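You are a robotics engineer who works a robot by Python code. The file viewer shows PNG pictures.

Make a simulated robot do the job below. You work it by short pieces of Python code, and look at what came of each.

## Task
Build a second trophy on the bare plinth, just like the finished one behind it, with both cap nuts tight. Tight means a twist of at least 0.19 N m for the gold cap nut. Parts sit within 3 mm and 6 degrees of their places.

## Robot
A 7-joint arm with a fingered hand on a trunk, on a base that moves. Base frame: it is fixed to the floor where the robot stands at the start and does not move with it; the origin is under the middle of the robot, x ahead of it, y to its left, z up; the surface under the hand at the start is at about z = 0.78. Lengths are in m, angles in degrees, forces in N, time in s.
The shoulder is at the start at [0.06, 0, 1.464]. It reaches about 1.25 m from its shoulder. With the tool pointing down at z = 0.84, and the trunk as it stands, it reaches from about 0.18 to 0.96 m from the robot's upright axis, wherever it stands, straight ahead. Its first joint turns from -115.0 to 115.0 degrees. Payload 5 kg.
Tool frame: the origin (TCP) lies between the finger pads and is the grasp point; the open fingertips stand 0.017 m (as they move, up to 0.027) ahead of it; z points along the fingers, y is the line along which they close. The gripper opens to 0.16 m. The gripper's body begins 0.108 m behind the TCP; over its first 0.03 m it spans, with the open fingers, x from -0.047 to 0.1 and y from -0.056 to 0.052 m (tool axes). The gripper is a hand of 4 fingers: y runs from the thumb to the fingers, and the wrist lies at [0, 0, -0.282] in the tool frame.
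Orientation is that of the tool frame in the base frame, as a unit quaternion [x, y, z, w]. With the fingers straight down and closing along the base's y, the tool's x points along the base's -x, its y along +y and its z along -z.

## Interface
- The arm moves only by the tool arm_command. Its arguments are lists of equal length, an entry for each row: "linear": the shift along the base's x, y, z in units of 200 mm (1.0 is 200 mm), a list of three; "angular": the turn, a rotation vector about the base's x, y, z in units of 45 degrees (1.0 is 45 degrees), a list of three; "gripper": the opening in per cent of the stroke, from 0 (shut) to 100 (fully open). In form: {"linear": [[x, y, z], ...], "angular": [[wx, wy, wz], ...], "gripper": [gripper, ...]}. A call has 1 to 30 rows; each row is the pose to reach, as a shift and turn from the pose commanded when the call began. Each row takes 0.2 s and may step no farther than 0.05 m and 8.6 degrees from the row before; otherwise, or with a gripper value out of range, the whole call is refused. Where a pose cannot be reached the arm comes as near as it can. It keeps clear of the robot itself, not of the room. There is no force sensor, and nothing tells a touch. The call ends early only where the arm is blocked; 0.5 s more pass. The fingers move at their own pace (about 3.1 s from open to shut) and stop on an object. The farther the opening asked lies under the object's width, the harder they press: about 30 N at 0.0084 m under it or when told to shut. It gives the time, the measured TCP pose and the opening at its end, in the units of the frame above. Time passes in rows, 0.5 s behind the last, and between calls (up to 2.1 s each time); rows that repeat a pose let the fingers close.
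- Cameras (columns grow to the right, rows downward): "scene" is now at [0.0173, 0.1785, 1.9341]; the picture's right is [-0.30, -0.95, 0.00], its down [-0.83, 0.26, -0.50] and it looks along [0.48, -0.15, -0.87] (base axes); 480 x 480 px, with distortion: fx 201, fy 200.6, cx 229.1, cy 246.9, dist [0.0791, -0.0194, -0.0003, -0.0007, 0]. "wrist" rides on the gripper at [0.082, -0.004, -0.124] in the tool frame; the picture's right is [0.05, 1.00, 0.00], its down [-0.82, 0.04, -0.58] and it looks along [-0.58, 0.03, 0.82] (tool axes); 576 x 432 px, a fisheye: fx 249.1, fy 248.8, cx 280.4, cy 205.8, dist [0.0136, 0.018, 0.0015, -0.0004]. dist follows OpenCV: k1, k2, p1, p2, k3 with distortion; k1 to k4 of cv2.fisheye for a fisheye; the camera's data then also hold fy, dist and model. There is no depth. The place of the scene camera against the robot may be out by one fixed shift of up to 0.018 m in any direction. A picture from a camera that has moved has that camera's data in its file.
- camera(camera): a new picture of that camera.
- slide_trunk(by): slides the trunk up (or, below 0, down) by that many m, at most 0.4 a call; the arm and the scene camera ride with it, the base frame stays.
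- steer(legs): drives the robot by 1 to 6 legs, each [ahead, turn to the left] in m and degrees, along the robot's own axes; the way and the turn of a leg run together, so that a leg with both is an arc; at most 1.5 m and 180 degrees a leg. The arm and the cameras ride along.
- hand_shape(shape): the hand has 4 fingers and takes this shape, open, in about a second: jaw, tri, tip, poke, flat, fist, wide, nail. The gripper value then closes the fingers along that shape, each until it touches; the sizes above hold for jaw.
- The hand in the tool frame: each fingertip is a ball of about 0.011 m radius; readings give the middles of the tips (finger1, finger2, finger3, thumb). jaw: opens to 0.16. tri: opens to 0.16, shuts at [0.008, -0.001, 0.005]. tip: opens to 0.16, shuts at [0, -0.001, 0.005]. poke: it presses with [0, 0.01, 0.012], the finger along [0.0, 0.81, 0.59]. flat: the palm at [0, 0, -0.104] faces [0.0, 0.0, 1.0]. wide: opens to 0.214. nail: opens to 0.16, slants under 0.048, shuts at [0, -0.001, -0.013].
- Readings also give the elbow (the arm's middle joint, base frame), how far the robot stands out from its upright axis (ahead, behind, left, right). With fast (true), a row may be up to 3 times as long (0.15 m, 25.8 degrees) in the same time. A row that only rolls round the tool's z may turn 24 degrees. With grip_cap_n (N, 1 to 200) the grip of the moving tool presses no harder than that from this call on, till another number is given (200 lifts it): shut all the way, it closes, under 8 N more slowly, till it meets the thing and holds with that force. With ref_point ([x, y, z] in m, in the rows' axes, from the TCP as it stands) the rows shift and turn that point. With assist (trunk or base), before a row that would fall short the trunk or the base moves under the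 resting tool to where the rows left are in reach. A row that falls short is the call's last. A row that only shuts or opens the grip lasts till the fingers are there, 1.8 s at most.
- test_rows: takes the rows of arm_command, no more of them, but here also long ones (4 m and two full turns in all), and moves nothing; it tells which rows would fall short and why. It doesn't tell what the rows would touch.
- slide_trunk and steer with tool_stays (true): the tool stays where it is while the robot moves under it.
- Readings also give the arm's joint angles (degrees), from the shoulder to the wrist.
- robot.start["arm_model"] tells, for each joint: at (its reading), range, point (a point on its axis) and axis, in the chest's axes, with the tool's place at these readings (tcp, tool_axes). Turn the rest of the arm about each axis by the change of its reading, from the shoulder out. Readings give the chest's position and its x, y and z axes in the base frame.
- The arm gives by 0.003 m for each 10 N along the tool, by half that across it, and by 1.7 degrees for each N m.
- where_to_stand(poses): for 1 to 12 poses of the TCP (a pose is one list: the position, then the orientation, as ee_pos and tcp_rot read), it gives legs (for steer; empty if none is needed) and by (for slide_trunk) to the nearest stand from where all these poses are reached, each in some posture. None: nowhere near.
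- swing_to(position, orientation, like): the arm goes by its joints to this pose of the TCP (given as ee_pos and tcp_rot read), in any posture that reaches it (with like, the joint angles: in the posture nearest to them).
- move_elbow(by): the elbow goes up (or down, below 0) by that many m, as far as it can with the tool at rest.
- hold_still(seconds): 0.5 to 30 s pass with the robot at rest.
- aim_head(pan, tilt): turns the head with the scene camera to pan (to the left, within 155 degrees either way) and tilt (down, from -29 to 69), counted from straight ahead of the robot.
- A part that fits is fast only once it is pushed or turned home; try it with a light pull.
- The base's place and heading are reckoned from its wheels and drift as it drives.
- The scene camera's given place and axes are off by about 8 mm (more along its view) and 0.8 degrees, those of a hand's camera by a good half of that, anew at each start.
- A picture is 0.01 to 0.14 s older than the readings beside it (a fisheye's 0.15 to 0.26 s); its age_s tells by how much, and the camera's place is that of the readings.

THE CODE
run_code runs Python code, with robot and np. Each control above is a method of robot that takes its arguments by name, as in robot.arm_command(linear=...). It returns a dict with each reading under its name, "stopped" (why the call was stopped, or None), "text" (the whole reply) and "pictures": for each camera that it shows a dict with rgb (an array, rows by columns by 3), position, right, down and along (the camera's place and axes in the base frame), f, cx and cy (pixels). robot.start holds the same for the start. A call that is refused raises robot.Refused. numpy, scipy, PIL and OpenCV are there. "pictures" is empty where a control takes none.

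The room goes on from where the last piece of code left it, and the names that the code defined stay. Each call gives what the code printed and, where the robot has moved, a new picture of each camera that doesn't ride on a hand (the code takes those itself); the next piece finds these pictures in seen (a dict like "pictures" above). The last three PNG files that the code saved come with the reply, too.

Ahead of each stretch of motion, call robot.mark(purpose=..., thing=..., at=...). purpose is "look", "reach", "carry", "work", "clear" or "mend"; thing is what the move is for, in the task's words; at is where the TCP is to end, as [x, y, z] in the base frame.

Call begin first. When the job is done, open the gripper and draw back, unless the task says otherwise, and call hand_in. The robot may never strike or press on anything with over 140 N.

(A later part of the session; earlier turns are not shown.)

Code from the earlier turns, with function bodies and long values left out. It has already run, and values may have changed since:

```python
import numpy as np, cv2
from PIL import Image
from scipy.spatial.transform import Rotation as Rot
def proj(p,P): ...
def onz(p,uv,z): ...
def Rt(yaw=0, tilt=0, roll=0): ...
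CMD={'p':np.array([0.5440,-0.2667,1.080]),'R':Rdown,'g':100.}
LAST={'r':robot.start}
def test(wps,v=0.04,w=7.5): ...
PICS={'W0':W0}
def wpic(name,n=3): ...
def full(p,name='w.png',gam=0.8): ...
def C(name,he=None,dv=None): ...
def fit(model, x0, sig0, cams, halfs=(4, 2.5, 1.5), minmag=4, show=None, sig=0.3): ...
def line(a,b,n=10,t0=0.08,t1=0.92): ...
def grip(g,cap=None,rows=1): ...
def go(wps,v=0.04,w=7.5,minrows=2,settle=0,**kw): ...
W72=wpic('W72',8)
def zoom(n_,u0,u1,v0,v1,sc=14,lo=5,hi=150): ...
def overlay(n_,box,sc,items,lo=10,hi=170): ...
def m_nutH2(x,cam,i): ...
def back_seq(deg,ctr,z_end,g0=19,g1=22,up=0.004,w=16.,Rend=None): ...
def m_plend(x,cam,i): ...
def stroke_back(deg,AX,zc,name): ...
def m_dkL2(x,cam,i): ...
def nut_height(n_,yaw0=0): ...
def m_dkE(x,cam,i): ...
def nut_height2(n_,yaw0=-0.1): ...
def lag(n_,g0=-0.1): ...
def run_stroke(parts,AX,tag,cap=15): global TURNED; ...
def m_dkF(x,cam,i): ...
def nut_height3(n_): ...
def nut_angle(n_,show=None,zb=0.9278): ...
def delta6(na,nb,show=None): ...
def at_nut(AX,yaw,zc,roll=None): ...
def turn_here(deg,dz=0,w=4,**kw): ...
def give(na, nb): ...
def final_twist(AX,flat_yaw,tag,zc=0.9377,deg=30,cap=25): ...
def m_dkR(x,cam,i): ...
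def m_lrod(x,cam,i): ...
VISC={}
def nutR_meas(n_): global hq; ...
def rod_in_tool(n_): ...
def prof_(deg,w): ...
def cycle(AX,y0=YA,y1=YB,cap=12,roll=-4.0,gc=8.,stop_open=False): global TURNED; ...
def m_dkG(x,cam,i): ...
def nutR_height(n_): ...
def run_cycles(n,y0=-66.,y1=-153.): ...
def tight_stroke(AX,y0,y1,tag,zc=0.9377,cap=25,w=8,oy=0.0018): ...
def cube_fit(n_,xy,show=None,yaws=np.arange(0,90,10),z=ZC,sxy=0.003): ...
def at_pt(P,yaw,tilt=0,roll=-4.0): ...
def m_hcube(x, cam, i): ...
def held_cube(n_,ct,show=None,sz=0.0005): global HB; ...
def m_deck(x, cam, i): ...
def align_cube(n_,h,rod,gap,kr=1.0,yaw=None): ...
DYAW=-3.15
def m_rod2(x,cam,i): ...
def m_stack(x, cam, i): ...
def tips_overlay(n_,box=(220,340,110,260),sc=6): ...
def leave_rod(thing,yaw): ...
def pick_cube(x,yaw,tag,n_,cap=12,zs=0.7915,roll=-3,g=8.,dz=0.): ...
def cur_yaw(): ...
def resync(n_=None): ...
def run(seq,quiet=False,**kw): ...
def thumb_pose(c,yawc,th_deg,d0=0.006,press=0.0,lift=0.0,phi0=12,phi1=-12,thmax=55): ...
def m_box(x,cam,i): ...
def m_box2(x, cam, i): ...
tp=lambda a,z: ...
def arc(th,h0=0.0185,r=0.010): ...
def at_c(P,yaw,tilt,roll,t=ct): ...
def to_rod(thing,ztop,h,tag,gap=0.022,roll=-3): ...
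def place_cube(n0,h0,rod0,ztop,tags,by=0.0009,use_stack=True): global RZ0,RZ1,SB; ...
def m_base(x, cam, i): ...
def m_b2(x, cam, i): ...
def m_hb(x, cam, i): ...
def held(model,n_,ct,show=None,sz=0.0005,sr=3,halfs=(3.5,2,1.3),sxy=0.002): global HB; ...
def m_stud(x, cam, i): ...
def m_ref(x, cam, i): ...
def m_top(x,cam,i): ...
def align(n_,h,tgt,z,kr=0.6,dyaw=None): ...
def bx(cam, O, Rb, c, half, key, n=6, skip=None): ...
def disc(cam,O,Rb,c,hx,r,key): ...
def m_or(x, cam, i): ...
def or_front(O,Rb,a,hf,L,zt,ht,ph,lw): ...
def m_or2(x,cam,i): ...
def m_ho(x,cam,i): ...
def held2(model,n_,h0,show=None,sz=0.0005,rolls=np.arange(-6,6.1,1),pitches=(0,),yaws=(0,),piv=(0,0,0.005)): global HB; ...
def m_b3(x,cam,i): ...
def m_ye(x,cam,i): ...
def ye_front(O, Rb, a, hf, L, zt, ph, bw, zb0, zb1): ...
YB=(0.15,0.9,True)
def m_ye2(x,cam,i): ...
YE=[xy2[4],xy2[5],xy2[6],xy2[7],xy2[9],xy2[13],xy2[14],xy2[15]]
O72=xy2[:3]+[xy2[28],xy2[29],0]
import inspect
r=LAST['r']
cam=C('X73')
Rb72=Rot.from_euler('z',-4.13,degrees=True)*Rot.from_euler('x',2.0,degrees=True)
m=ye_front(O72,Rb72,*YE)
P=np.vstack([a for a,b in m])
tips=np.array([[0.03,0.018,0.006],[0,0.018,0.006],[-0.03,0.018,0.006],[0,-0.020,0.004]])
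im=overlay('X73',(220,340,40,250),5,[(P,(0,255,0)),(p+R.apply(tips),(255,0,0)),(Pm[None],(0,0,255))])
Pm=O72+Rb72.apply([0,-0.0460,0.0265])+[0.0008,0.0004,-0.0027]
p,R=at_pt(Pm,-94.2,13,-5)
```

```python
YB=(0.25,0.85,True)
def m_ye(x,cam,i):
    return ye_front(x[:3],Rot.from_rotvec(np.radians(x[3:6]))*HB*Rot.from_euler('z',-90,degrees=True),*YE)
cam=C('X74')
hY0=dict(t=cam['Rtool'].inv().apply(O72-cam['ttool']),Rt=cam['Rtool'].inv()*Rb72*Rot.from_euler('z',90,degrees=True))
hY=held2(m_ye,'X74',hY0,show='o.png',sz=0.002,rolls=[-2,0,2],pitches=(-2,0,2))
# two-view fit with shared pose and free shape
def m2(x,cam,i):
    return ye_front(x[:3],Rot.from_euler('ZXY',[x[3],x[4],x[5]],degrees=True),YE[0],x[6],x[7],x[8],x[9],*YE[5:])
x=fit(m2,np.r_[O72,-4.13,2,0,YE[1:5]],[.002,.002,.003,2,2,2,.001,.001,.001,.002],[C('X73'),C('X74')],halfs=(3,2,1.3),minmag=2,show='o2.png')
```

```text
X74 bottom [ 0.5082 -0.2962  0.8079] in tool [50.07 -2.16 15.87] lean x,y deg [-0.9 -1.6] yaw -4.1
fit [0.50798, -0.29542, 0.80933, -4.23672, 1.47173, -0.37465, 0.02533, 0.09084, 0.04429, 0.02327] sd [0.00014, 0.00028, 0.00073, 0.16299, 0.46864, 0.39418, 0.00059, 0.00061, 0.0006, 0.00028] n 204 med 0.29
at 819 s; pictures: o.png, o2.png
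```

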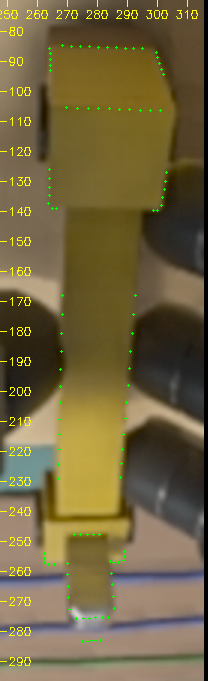

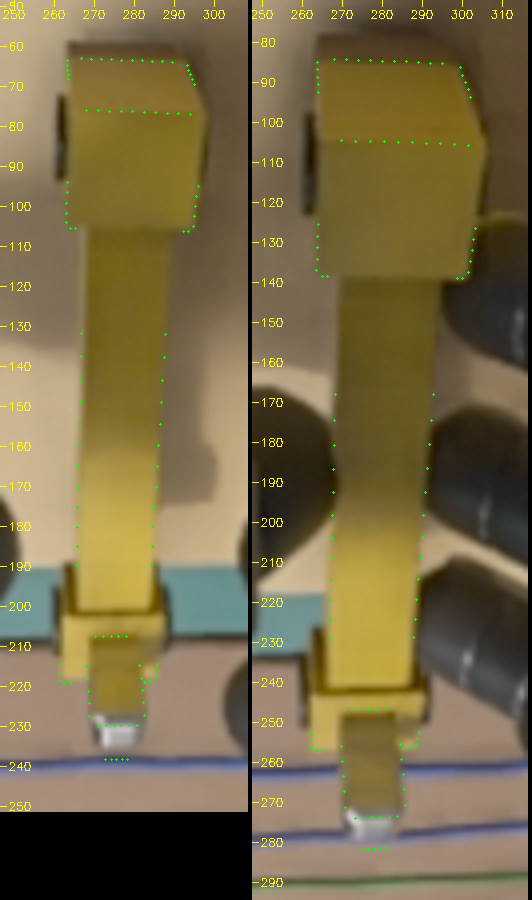

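```python
p=CMD['p']+[0,0,0.045]
robot.mark(purpose='carry',thing='yellow link',at=p.tolist())
go([(CMD['p']+[0,0,0.012],None),(p,None)],v=[0.006,0.012])
print(LAST['r']['fingertips'])
wpic('X75',3); full(PICS['X75'])
hY1=held2(m_ye,'X75',hY,show='o.png',sz=0.001,rolls=[-4,-2,0,2,4],pitches=(-4,-2,0,2,4))
```

```text
t 820.8 pos [0.5064, -0.3414, 0.8792] err mm [ 0.6 -0.2  0.2] rot err [ 0.26 -0.   -0.2 ] open 0.0135 stopped None q [16.8, 65.5, -17.6, 116.8, -28.8, -11.6, 9.5]
[[0.0302, 0.0158, 0.006], [0.0003, 0.0152, 0.0063], [-0.0299, 0.0156, 0.0063], [-0.0002, -0.0182, 0.0033]]
X75 bottom [ 0.5083 -0.296   0.8528] in tool [50.24 -2.36 15.03] lean x,y deg [-1.2 -3. ] yaw -3.7
at 821 s; pictures: scene, w.png, o.png
```

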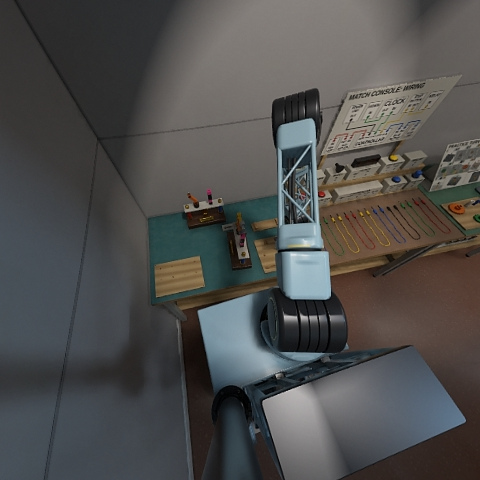

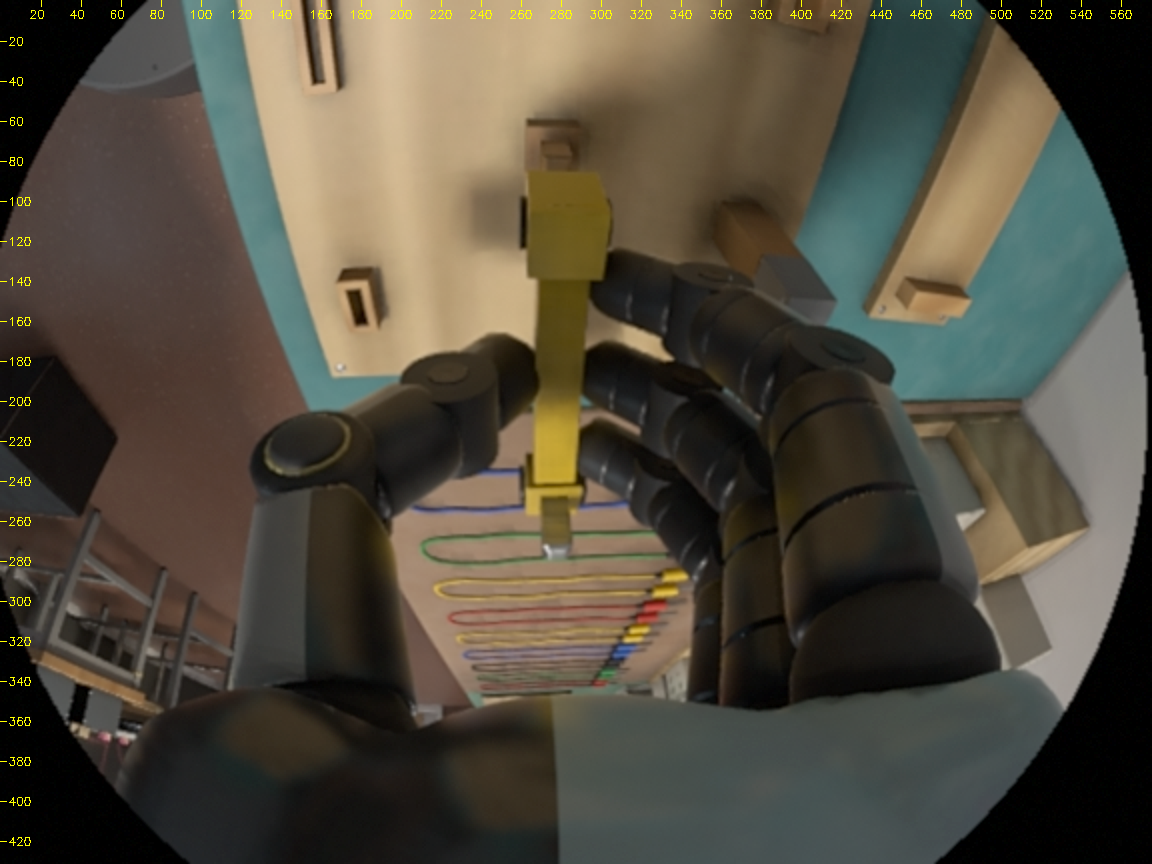

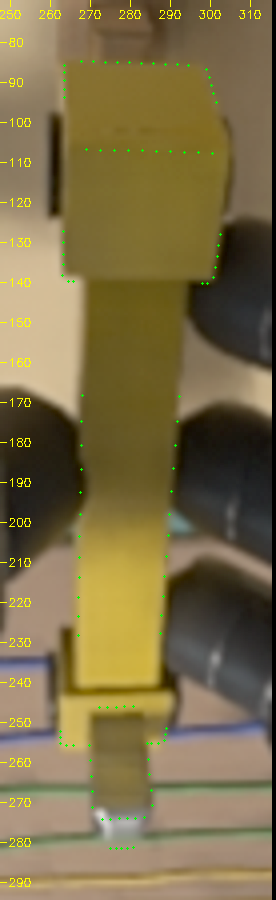

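```python
h=dict(hY1); h['up']=np.array([-0.015,-0.038,1.0])
PEG=np.array([0.9166,0.1615,1.0585])
p,R=align('X75',h,PEG,PEG[2]+0.020,kr=1.0,dyaw=0.7)
print(p,(R*CMD['R'].inv()).as_rotvec(degrees=True))
wpsY=[((0.55,-0.335,0.975),None),((0.77,-0.215,1.085),R),((0.865,-0.02,1.125),R),(p+[-0.003,-0.012,0.010],R),(p,R)]
print(test(wpsY,v=[0.035,0.045,0.045,0.035,0.012]))
```

```text
[0.915  0.1173 1.1065] [-2.1772  0.8594  0.7   ]
23 every row is in reach
fingertips at the last pose, as now bent (base frame): [[0.933, 0.144, 1.094], [0.93, 0.115, 1.102], [0.929, 0.086, 1.11], [0.897, 0.117, 1.103]]
None
at 821 s; pictures: scene
```

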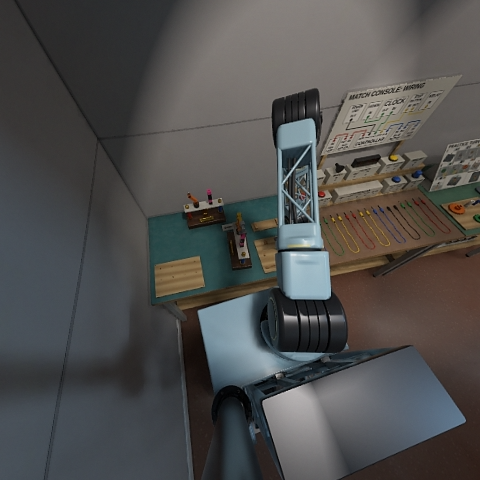

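```python
robot.mark(purpose='carry',thing='yellow link',at=p.tolist())
go(wpsY,v=[0.03,0.04,0.04,0.03,0.012])
print(LAST['r']['fingertips'])
wpic('X76',3); full(PICS['X76'])
hY2=held2(m_ye,'X76',hY1,show='o.png',sz=0.001,rolls=[-4,-2,0,2,4],pitches=(-4,-2,0,2,4))
```

```text
t 825.9 pos [0.9158, 0.1178, 1.1073] err mm [0.8 0.5 0.8] rot err [-0.04 -0.35  0.01] open 0.0136 stopped None q [-12.0, 62.6, 1.8, 64.1, -21.5, 54.9, 28.4]
[[0.0302, 0.0158, 0.006], [0.0003, 0.0152, 0.0063], [-0.0299, 0.0156, 0.0063], [-0.0002, -0.0182, 0.0033]]
X76 bottom [0.9161 0.1623 1.0783] in tool [49.91 -2.42 16.12] lean x,y deg [0.7 0.6] yaw -3.4
at 826 s; pictures: scene, w.png, o.png
```

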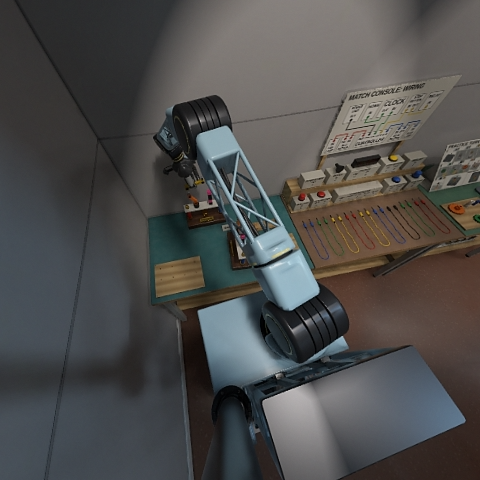

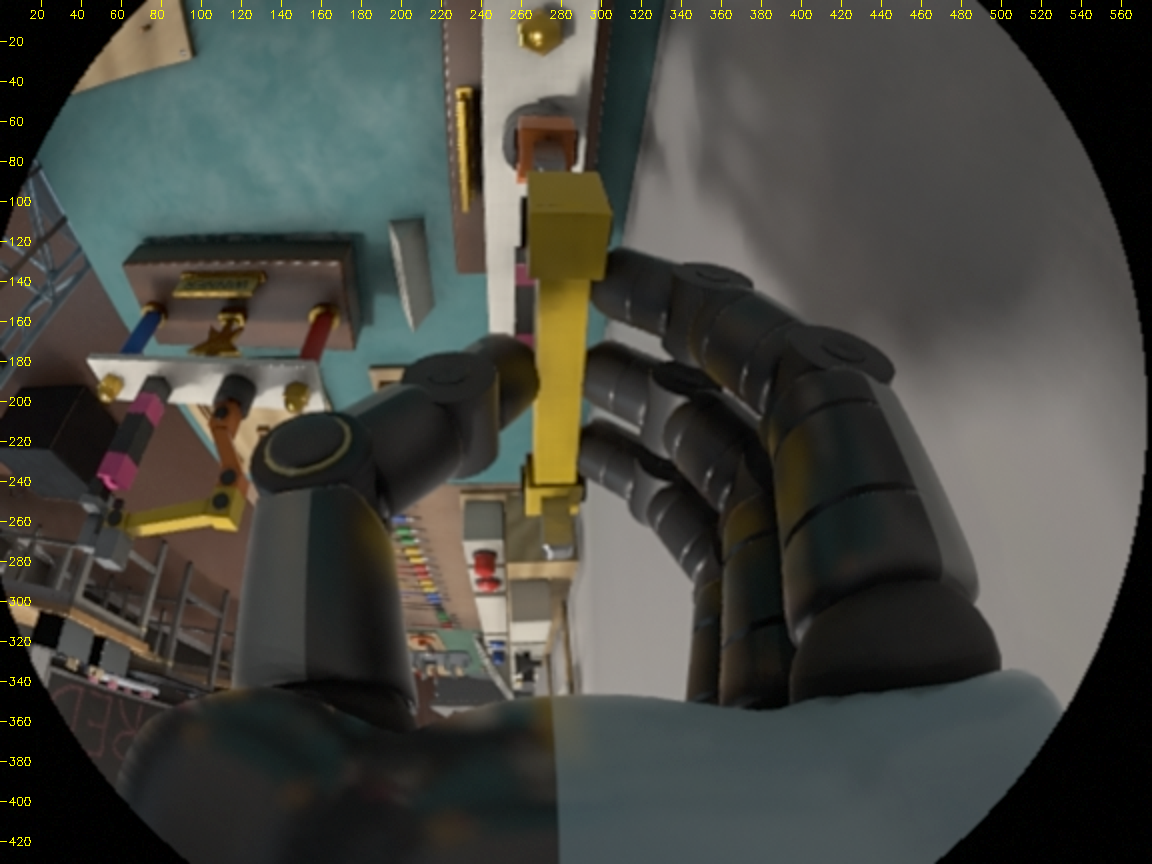

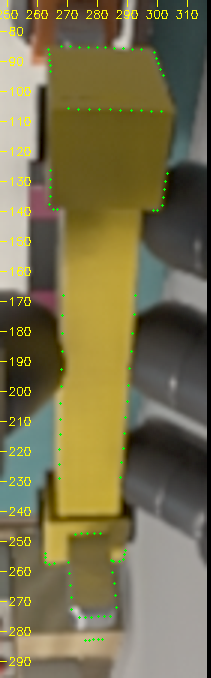

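```python
def top_m(O,Rb,a=0.00985,ht=0.0151,ph=0.022,up=0.5):
    # O = centre of block's top face; camera on local +y
    P=lambda x,y,z:O+Rb.apply([x,y,z]); q=0.005
    out=[line(P(-a,a,0),P(a,a,0),10,.12,.88),line(P(-a,a,-ht),P(a,a,-ht),8,.15,.85),line(P(-q,q,0),P(q,q,0),6,.15,.85)]
    for s in (1,-1):
        out+=[line(P(s*a,a,0),P(s*a,-a,0),8,.05,.6),line(P(s*q,q,0),P(s*q,q,ph),5,.1,up)]
    return out
O0=np.array([0.9166,0.1615,1.036]); R0=Rot.from_euler('z',DYAW,degrees=True)
P=np.vstack([a for a,b in top_m(O0,R0)])
im=overlay('X76',(245,315,45,115),13,[(P,(0,255,0))],5,170)
Image.fromarray(im).save('o.png')
```

```text
at 826 s; pictures: o.png
```

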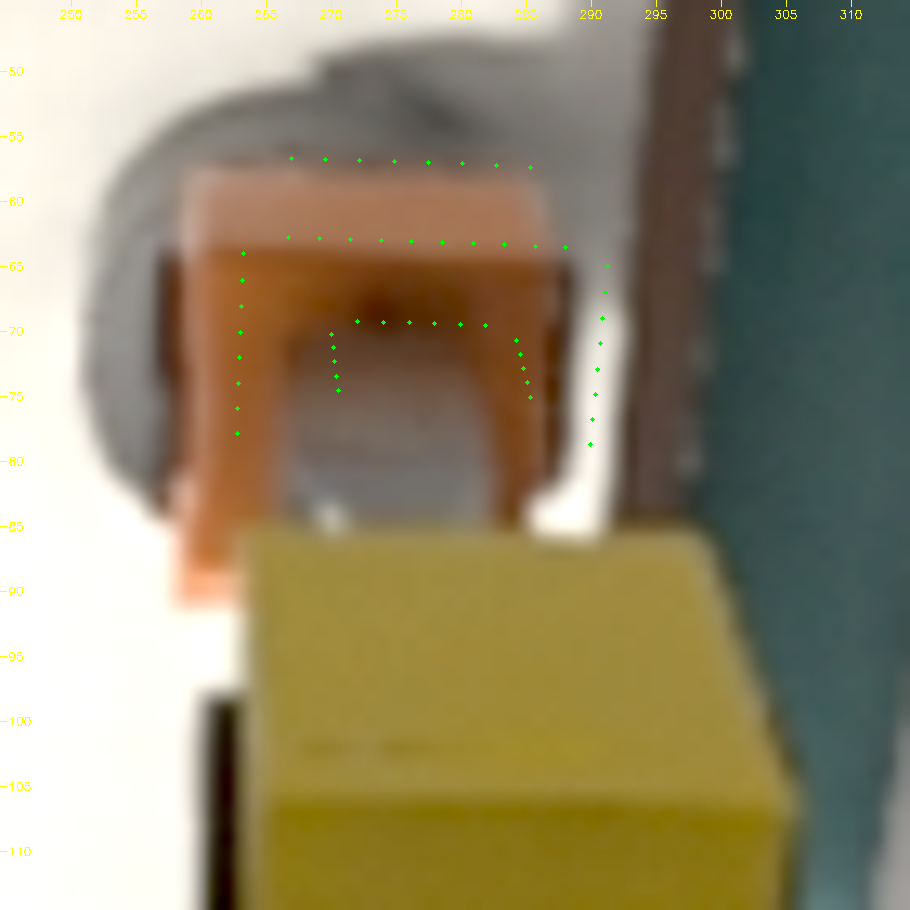

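```python
def m_ot(x,cam,i,up=0.9):
    return top_m(x[:3],Rot.from_euler('z',x[3],degrees=True),up=up)
x=fit(m_ot,np.r_[O0+[-0.0027,-0.0006,0],DYAW],[.002,.002,.001,2],[C('X76')],halfs=(2.5,1.8,1.3),minmag=2,show='o.png')
OT76=x.copy()
print(hY2['bot'], hY2['bot']-x[:3])
# reference: nut
print(onz(C('X76'),np.array([[269.5,16.5]]),0.945))
```

```text
fit [0.91381, 0.16093, 1.03609, -3.68013] sd [0.00014, 0.00033, 0.00093, 0.9808] n 42 med 0.18
[0.9161 0.1623 1.0783] [0.0023 0.0013 0.0422]
[[0.915  0.1918 0.945 ]]
at 826 s; pictures: o.png
```

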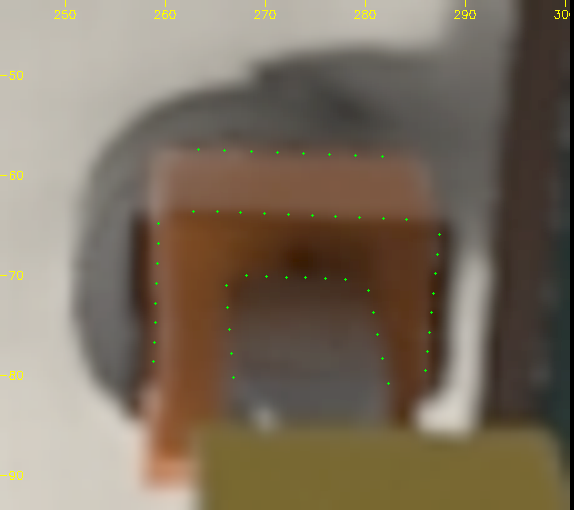

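```python
p,R=align('X76',hY2,OT76[:2]+[0,-0.0003],1.0625,kr=0.6,dyaw=0.0)
robot.mark(purpose='carry',thing='yellow link',at=p.tolist())
go([(p,R)],v=0.008)
wpic('X77',3)
hY3=held2(m_ye,'X77',hY2,show='o.png',sz=0.001,rolls=[-2,0,2],pitches=(-2,0,2))
x=fit(lambda x,c,i:m_ot(x,c,i,0.6),OT76,[.002,.002,.0005,2],[C('X77')],halfs=(2.5,1.8,1.3),minmag=2)
OT77=x.copy(); print(hY3['bot']-x[:3])
P=np.vstack([a for a,b in m_ot(x,None,0,0.6)])
Image.fromarray(overlay('X77',(245,320,50,145),10,[(P,(0,255,0))],5,170)).save('o2.png')
```

```text
t 827.1 pos [0.9131, 0.1159, 1.0904] err mm [0.6 0.4 0. ] rot err [ 0.14 -0.18  0.15] open 0.0136 stopped None q [-11.8, 63.3, 1.8, 65.0, -21.5, 53.0, 28.5]
X77 bottom [0.9144 0.16   1.0623] in tool [49.98 -2.42 16.06] lean x,y deg [0.1 0.1] yaw -3.2
fit [0.91334, 0.16007, 1.03612, -3.40711] sd [0.00016, 0.00019, 0.00049, 0.93001] n 34 med 0.13
[ 0.001  -0.0001  0.0261]
at 827 s; pictures: scene, o.png, o2.png
```

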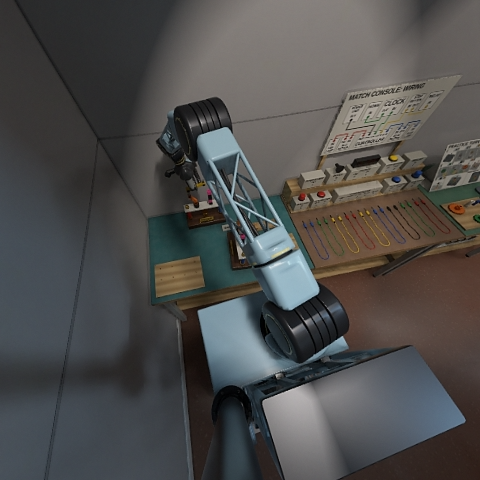

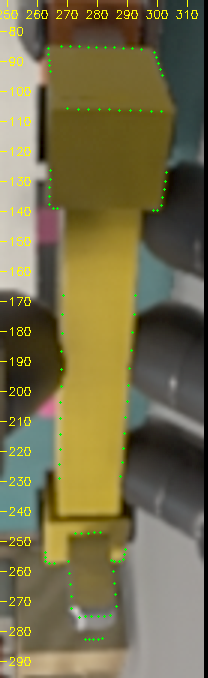

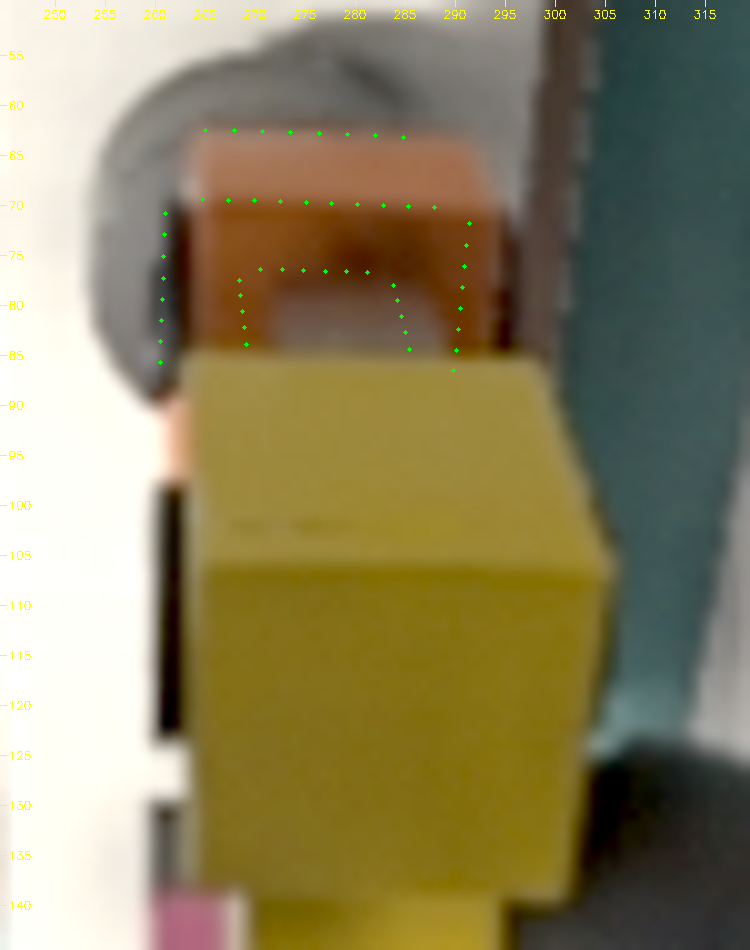

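```python
x=fit(lambda x,c,i:m_ot(x,c,i,0.6),OT77+[0.002,0,0,0],[.002,.002,.0005,2],[C('X77')],halfs=(1.5,1.3,1.2),minmag=2)
OT77=x.copy(); print(hY3['bot']-x[:3])
P=np.vstack([a for a,b in m_ot(x,None,0,0.6)])
# yellow's bottom outline dropped to the orange top
Rb=hY3['R']*Rot.from_euler('z',-90,degrees=True)
Q=np.vstack([a for a,b in ye_front(hY3['bot'],Rb,*YE)])
Image.fromarray(overlay('X77',(245,320,50,145),10,[(P,(0,255,0)),(Q,(255,0,0))],5,170)).save('o2.png')
for n_ in ['X76','X77']:
    print(C(n_)['ttool'],PICS[n_]['cmd']['p'],PICS[n_]['r']['ee_pos'],PICS[n_]['position'], onz(C(n_),np.array([[269.5,16.5]]),0.945))
wpic('X78',3); print(np.abs(PICS['X78']['rgb'].astype(float)-PICS['X77']['rgb']).mean(), C('X78')['ttool'])
Image.fromarray(np.hstack([zoom('X76',230,320,0,100,6,5,220),zoom('X77',230,320,0,100,6,5,220)])).save('o.png')
```

```text
fit [0.91541, 0.16003, 1.03628, -3.46208] sd [0.00012, 0.00019, 0.00048, 0.88779] n 45 med 0.16
[-0.001  -0.0001  0.026 ]
[0.9147 0.1184 1.1071] [0.915  0.1173 1.1065] [0.9158, 0.1178, 1.1073] [0.9056 0.2316 1.2048] [[0.915  0.1918 0.945 ]]
[0.9128 0.1157 1.0906] [0.9125 0.1155 1.0904] [0.9131, 0.1159, 1.0904] [0.9045 0.2268 1.1895] [[0.9134 0.1927 0.945 ]]
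1.6157085905349795 [0.9128 0.1157 1.0906]
at 827 s; pictures: o2.png, o.png
```

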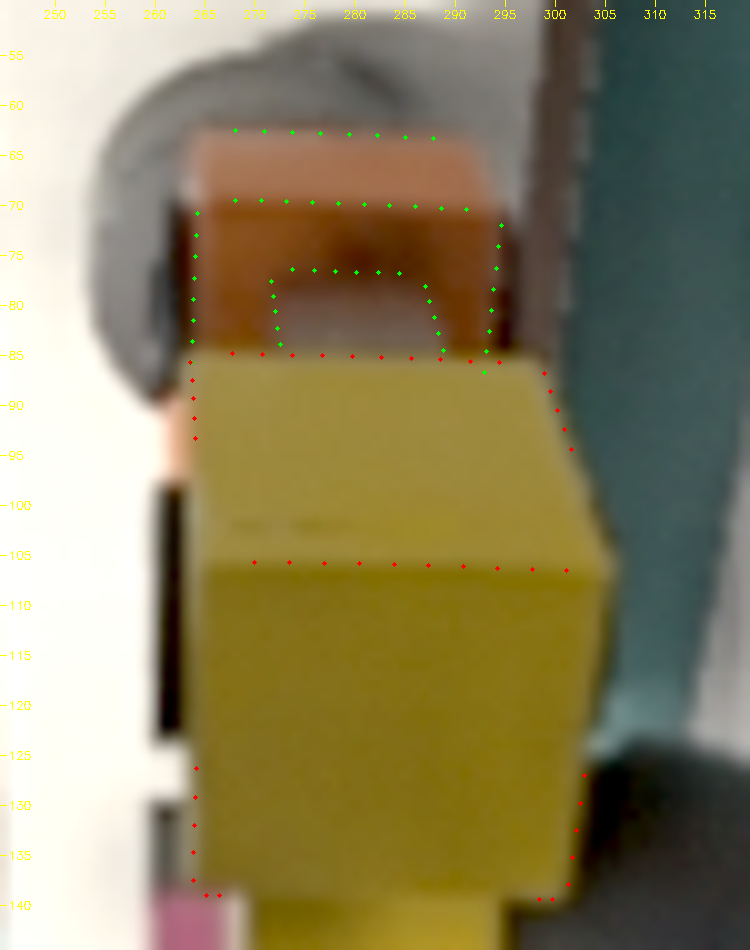

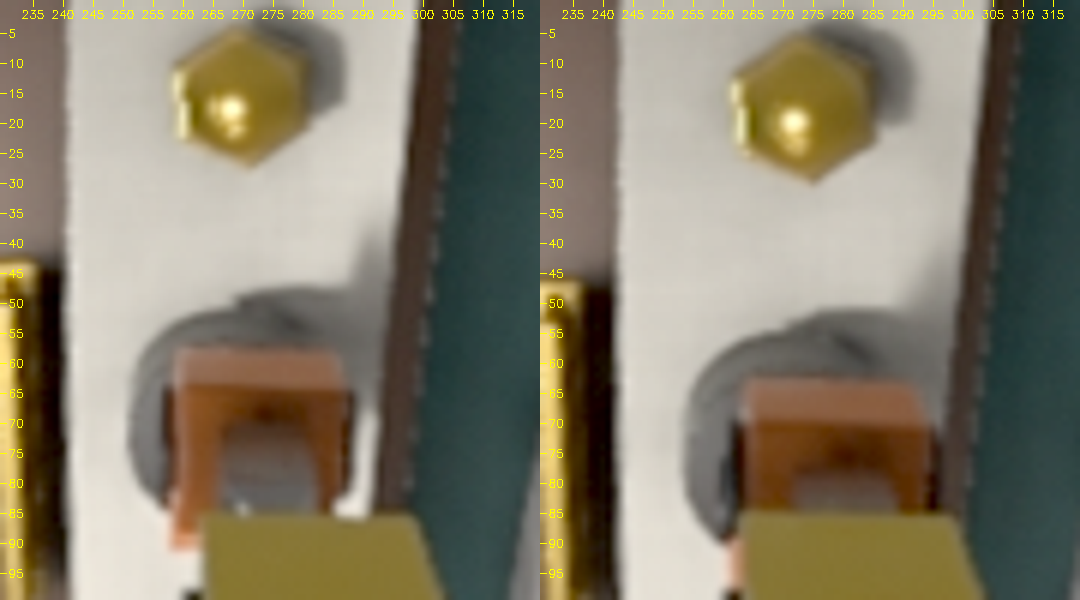

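```python
p0=CMD['p']+[0.001,-0.0004,-0.001]
p=p0+[0,0,-0.014]
robot.mark(purpose='carry',thing='yellow link',at=p.tolist())
go([(p0,None),(p,None)],v=[0.002,0.004])
print(LAST['r']['fingertips'])
wpic('X79',3)
hY4=held2(m_ye,'X79',hY3,show='o.png',sz=0.001,rolls=[-2,0,2],pitches=(-4,-2,0,2,4))
x=fit(lambda x,c,i:m_ot(x,c,i,0.2),OT77,[.002,.002,.0005,2],[C('X79')],halfs=(2,1.3,1.2),minmag=2)
print(hY4['bot']-x[:3])
P=np.vstack([a for a,b in m_ot(x,None,0,0.2)])
Image.fromarray(overlay('X79',(245,320,50,145),10,[(P,(0,255,0))],5,170)).save('o2.png')
```

```text
t 829.0 pos [0.9128, 0.1156, 1.0745] err mm [-0.7  0.5 -0.9] rot err [ 0.14 -0.18  0.15] open 0.0136 stopped None q [-11.8, 64.5, 1.6, 64.5, -21.5, 52.3, 28.7]
[[0.0302, 0.0158, 0.006], [0.0003, 0.0152, 0.0063], [-0.0299, 0.0156, 0.0063], [-0.0002, -0.0182, 0.0033]]
X79 bottom [0.9144 0.1598 1.0473] in tool [50.1  -2.35 15.78] lean x,y deg [-0.1 -0.1] yaw -3.2
fit [0.91568, 0.1597, 1.03627, -3.46535] sd [0.00029, 0.00021, 0.00049, 0.93995] n 28 med 0.18
[-0.0012  0.0001  0.011 ]
at 829 s; pictures: scene, o.png, o2.png
```

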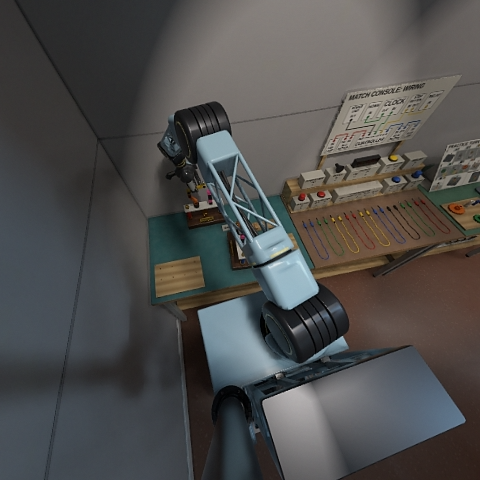

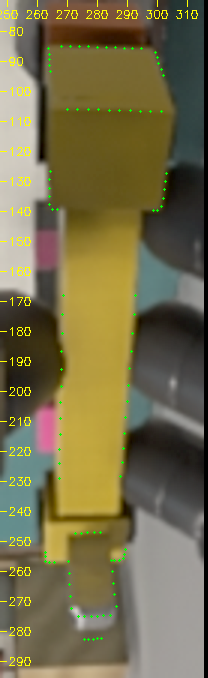

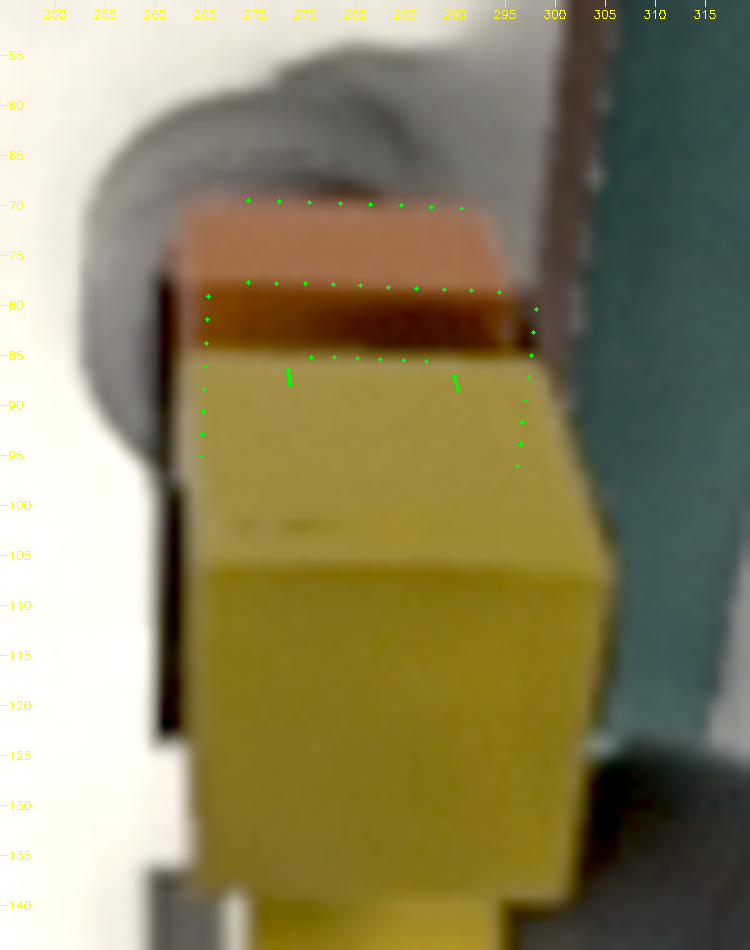

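```python
p=CMD['p']+[0,0,-0.0135]
robot.mark(purpose='work',thing='yellow link',at=p.tolist())
go([(p,None)],v=0.004)
print(LAST['r']['fingertips'])
wpic('X80',3)
hY5=held2(m_ye,'X80',hY4,show='o.png',sz=0.001,rolls=[-2,0,2],pitches=(-4,-2,0,2,4))
Image.fromarray(np.hstack([zoom('X79',245,320,50,145,7,5,170),zoom('X80',245,320,50,145,7,5,170)])).save('o2.png')
```

```text
t 830.3 pos [0.9146, 0.115, 1.0645] err mm [ 1.1 -0.1  2.6] rot err [ 0.22 -0.26  0.16] open 0.0139 stopped None q [-11.9, 65.5, 1.4, 64.1, -21.5, 51.7, 28.9]
[[0.0302, 0.0158, 0.006], [0.0003, 0.0152, 0.0063], [-0.0299, 0.0156, 0.0063], [0.0008, -0.0161, 0.0024]]
X80 bottom [0.9158 0.1594 1.0359] in tool [50.   -2.23 15.34] lean x,y deg [-0.2 -0.6] yaw -3.2
at 830 s; pictures: scene, o.png, o2.png
```

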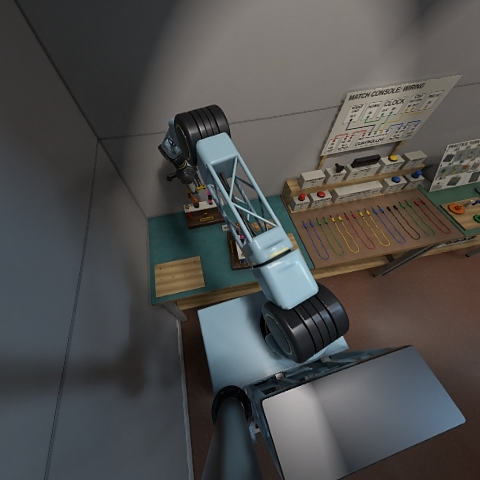

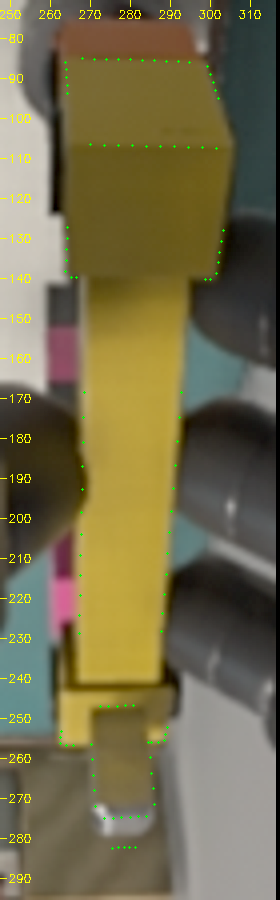

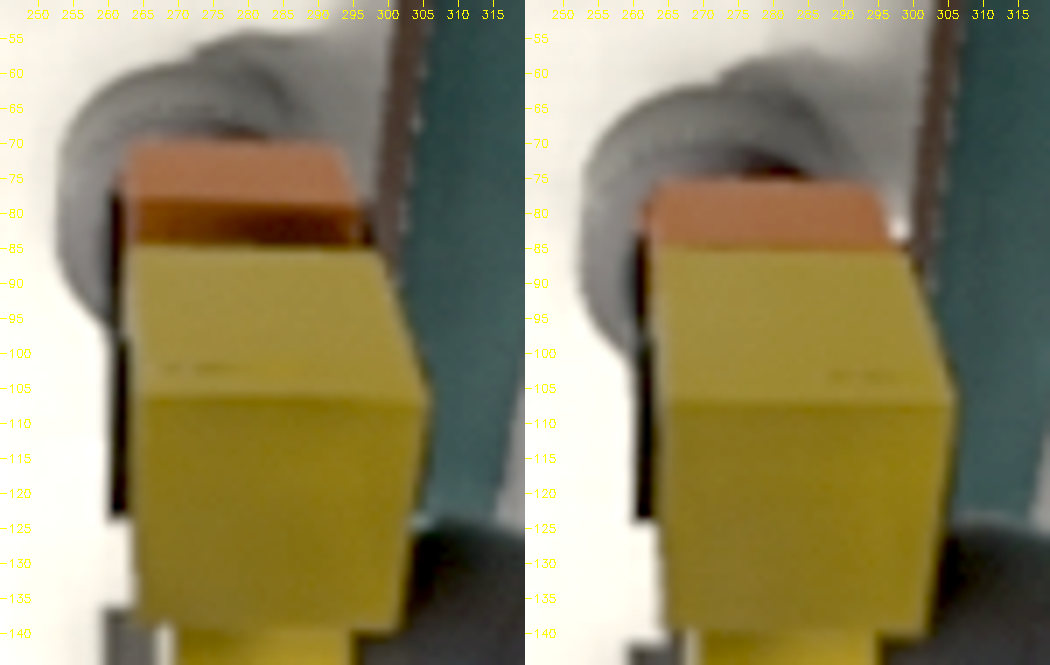

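```python
p1=CMD['p']+[0,0,0.0025]
p=np.array([0.9105,0.075,1.140])
robot.mark(purpose='clear',thing='yellow link',at=p.tolist())
run([(p1,CMD['R'],14.),(p1,CMD['R'],22.),(p1,CMD['R'],22.)],quiet=True)
go([(p1+[0,-0.002,0.03],None,22),(p,Rt(-93.5,8,-4),24)],v=0.02)
wpic('X81',3); full(PICS['X81'])
```

```text
t 833.7 pos [0.9093, 0.0744, 1.1403] err mm [-1.2 -0.6  0.3] rot err [-0.17 -0.3   0.07] open 0.0394 stopped None q [-4.8, 57.6, 5.6, 69.3, -17.3, 51.8, 21.5]
at 834 s; pictures: scene, w.png
```

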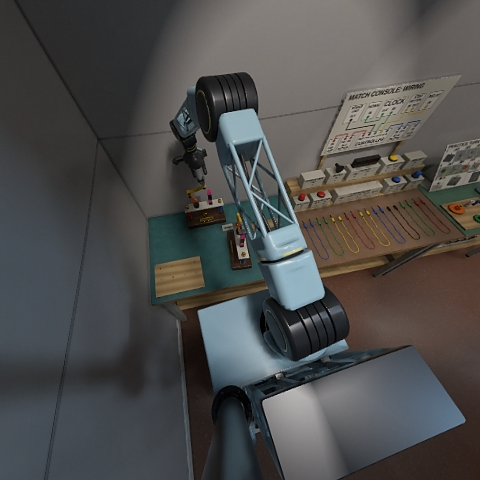

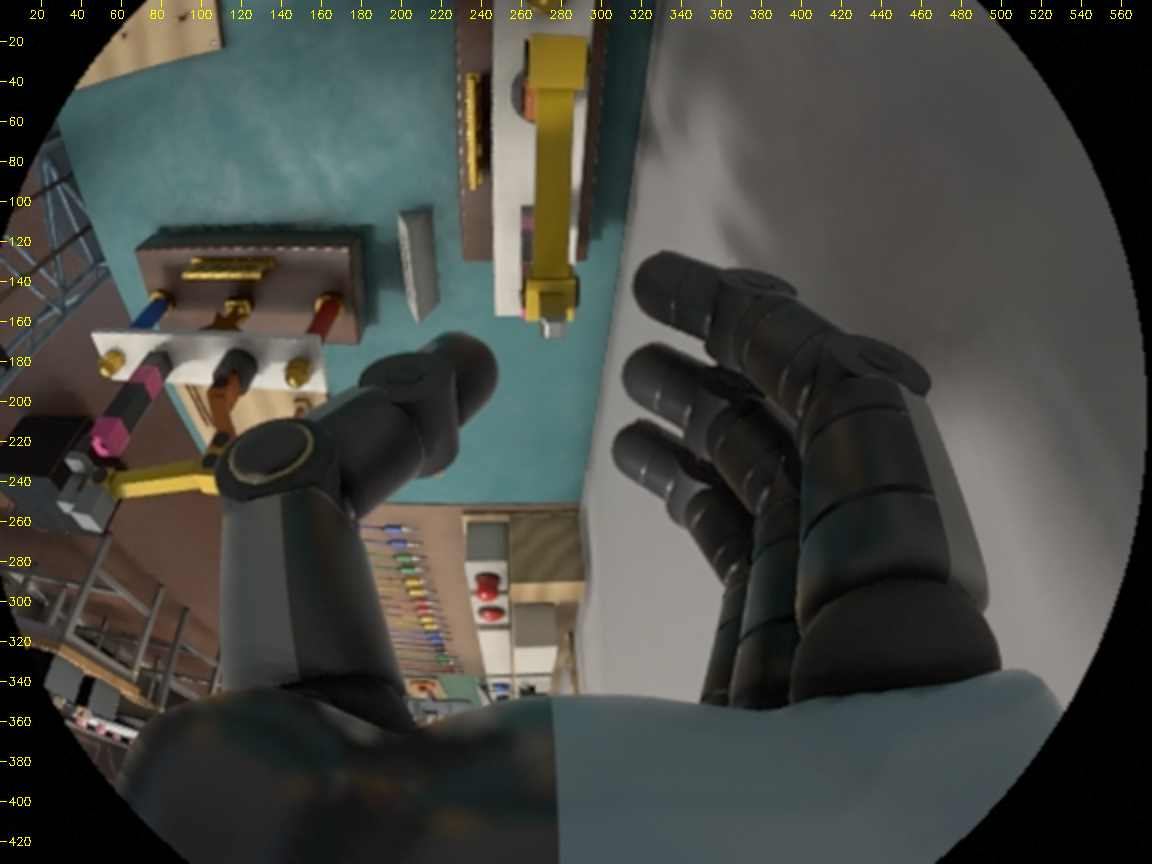

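```python
def ye_top(O,Rb,a=0.00985,hf=0.0258,L=0.0918,zt=0.045,ph=0.0225):
    P=lambda x,y,z:O+Rb.apply([x,y,z]); q=0.005; zc=zt+ph-0.0025
    out=[line(P(-a,a,hf),P(a,a,hf),10,.12,.88)]
    for s in (1,-1):
        out+=[line(P(s*a,a,hf),P(s*a,-a,hf),6,.1,.95),line(P(s*a,-a,hf),P(s*0.0075,-a,hf),2,.3,.6),
              line(P(s*YE[5],-a,YE[6]),P(s*YE[5],-L+a,YE[7]),12,.1,.9),line(P(s*q,-L+q,zc),P(s*q,-L-q,zc),4,.1,.9),
              line(P(s*a,-L+a,zt),P(s*a,-L-a,zt),4,.6,.95),line(P(s*a,-L-a,zt),P(s*0.0065,-L-a,zt),2,.3,.7)]
    out+=[line(P(-q,-L+q,zc),P(q,-L+q,zc),6,.15,.85),line(P(-q,-L+q,zt),P(q,-L+q,zt),5,.2,.8)]
    return out
def m_yt(x,c,i): return ye_top(x[:3],Rot.from_euler('ZXY',[x[3],x[4],x[5]],degrees=True))
x=fit(m_yt,[0.9148,0.1600,1.036,-3.2,1.5,0],[.002,.002,.0005,2,2,1],[C('X81')],halfs=(3,2,1.3),minmag=2,show='o.png')
Y81=x.copy(); Rb=Rot.from_euler('ZXY',x[3:6],degrees=True); print('end top',x[:3]+Rb.apply([0,-0.0918,0.045]))
G0=np.array([0.59,-0.35,0.85]); ims=[]
for n_ in ['W68','W0','X55','X64','X72','W99']:
    uv=proj(C(n_),G0[None])[0]; print(n_,uv,C(n_)['position'])
    u,v=int(np.clip(uv[0],45,530)),int(np.clip(uv[1],45,386))
    ims.append(zoom(n_,u-45,u+45,v-45,v+45,5,5,200))
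Image.fromarray(np.vstack([np.hstack(ims[:3]),np.hstack(ims[3:])])).save('o2.png')
```

```text
fit [0.91429, 0.15809, 1.0367, -2.96671, -1.19131, -0.22084] sd [0.00023, 0.00025, 0.00044, 0.21998, 0.52892, 0.5239] n 75 med 0.21
end top [0.9094 0.0674 1.0836]
W68 [494.0222 165.0825] [ 0.412  -0.2834  0.9761]
W0 [222.8287 133.4854] [ 0.4638 -0.2713  1.21  ]
X55 [124.0468  -5.3598] [ 0.5045 -0.3155  0.9982]
X64 [289.8524 -12.5135] [ 0.6049 -0.3148  0.9997]
X72 [391.8055 170.0946] [ 0.4967 -0.2365  0.9766]
W99 [101.1884 285.0109] [ 0.7333 -0.2077  0.9471]
at 834 s; pictures: o.png, o2.png
```

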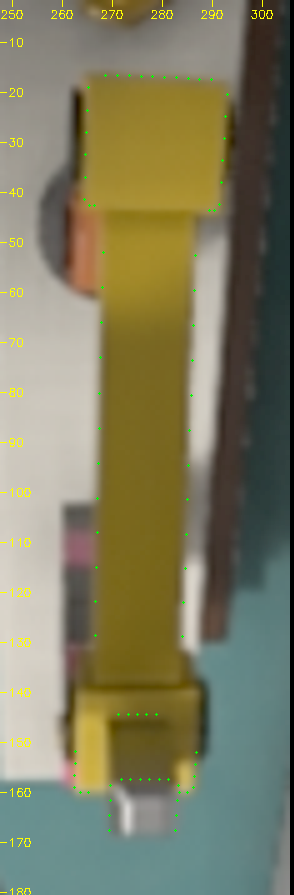

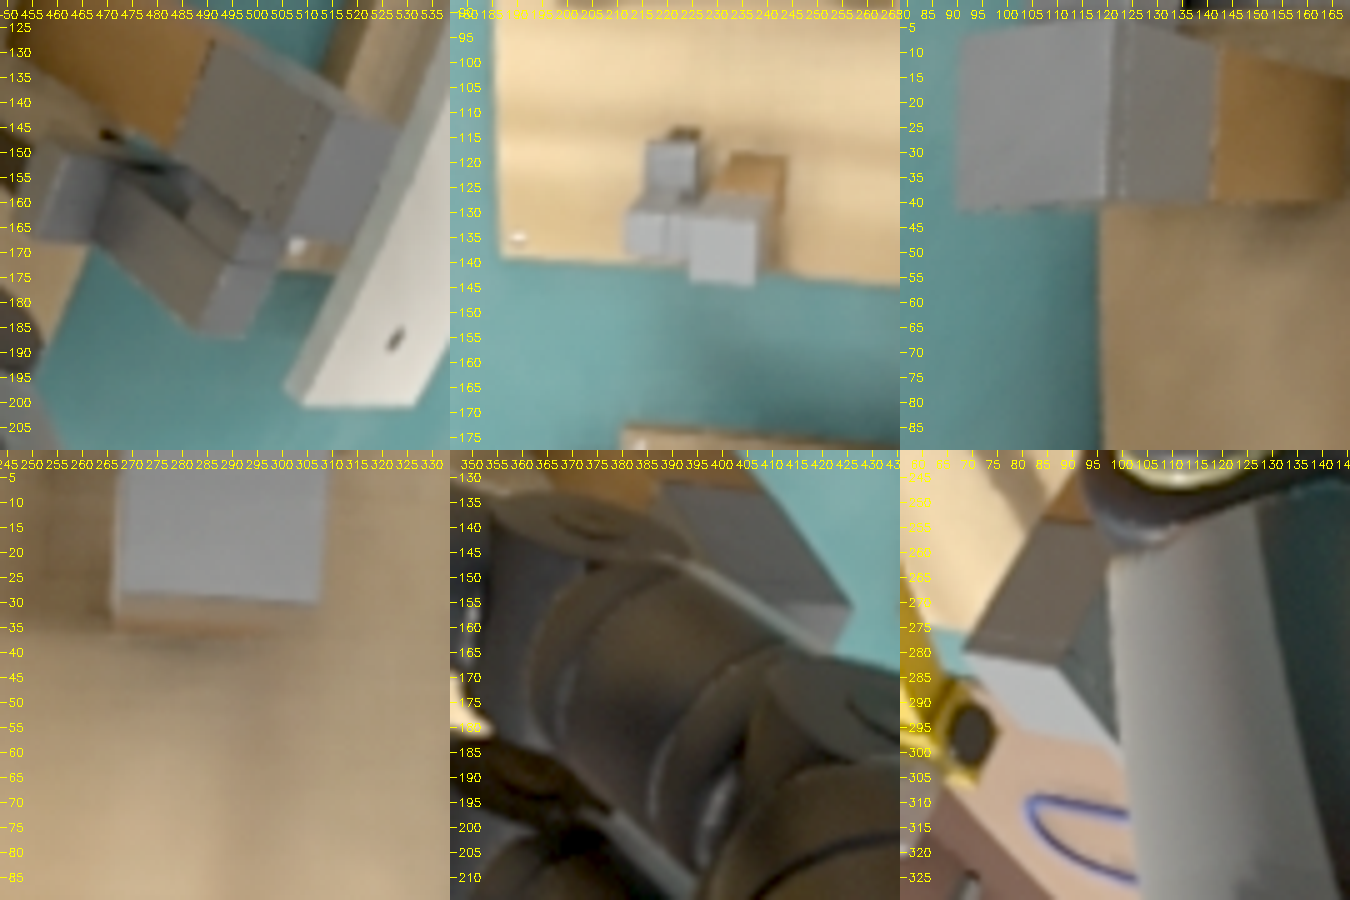

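```python
def gr_boxes(x):
    # x: O(3), yaw, hf, Lc, cw, ztop, zbar1, zbar0, bw
    hf,Lc,cw,zt,zb1,zb0,bw=x[4:11]; a=0.00985
    return [((0,0,hf/2),(a,a,hf/2)),((0,-Lc,(zt+zb1)/2),(cw,cw,(zt-zb1)/2)),((0,-Lc,(zb1+zb0)/2),(bw,cw,(zb1-zb0)/2))]
def gr_all(x,cam,i):
    Rb=Rot.from_euler('z',x[3],degrees=True); out=[]
    for k,(c,h) in enumerate(gr_boxes(x)): out+=bx(cam,x[:3],Rb,c,h,(i,k),8)
    return out
xg=np.array([0.59,-0.34,0.8365,-4,0.026,0.025,0.006,0.018,-0.018,-0.026,0.018])
VISC.clear(); ims=[]
for i,(n_,box,sc) in enumerate([('W68',(445,540,115,200),8),('W0',(205,250,108,150),16)]):
    P=np.vstack([a for a,b in gr_all(xg,C(n_),i)]); ims.append(overlay(n_,box,sc,[(P,(0,255,0))],5,200))
H=max(i.shape[0] for i in ims); Image.fromarray(np.hstack([np.pad(i,((0,H-i.shape[0]),(0,4),(0,0))) for i in ims])).save('o.png')
Image.fromarray(np.hstack([zoom('X81',20,80,205,275,10,5,200),zoom('X76',30,90,220,290,10,5,200)])).save('o2.png')
```

```text
at 834 s; pictures: o.png, o2.png
```

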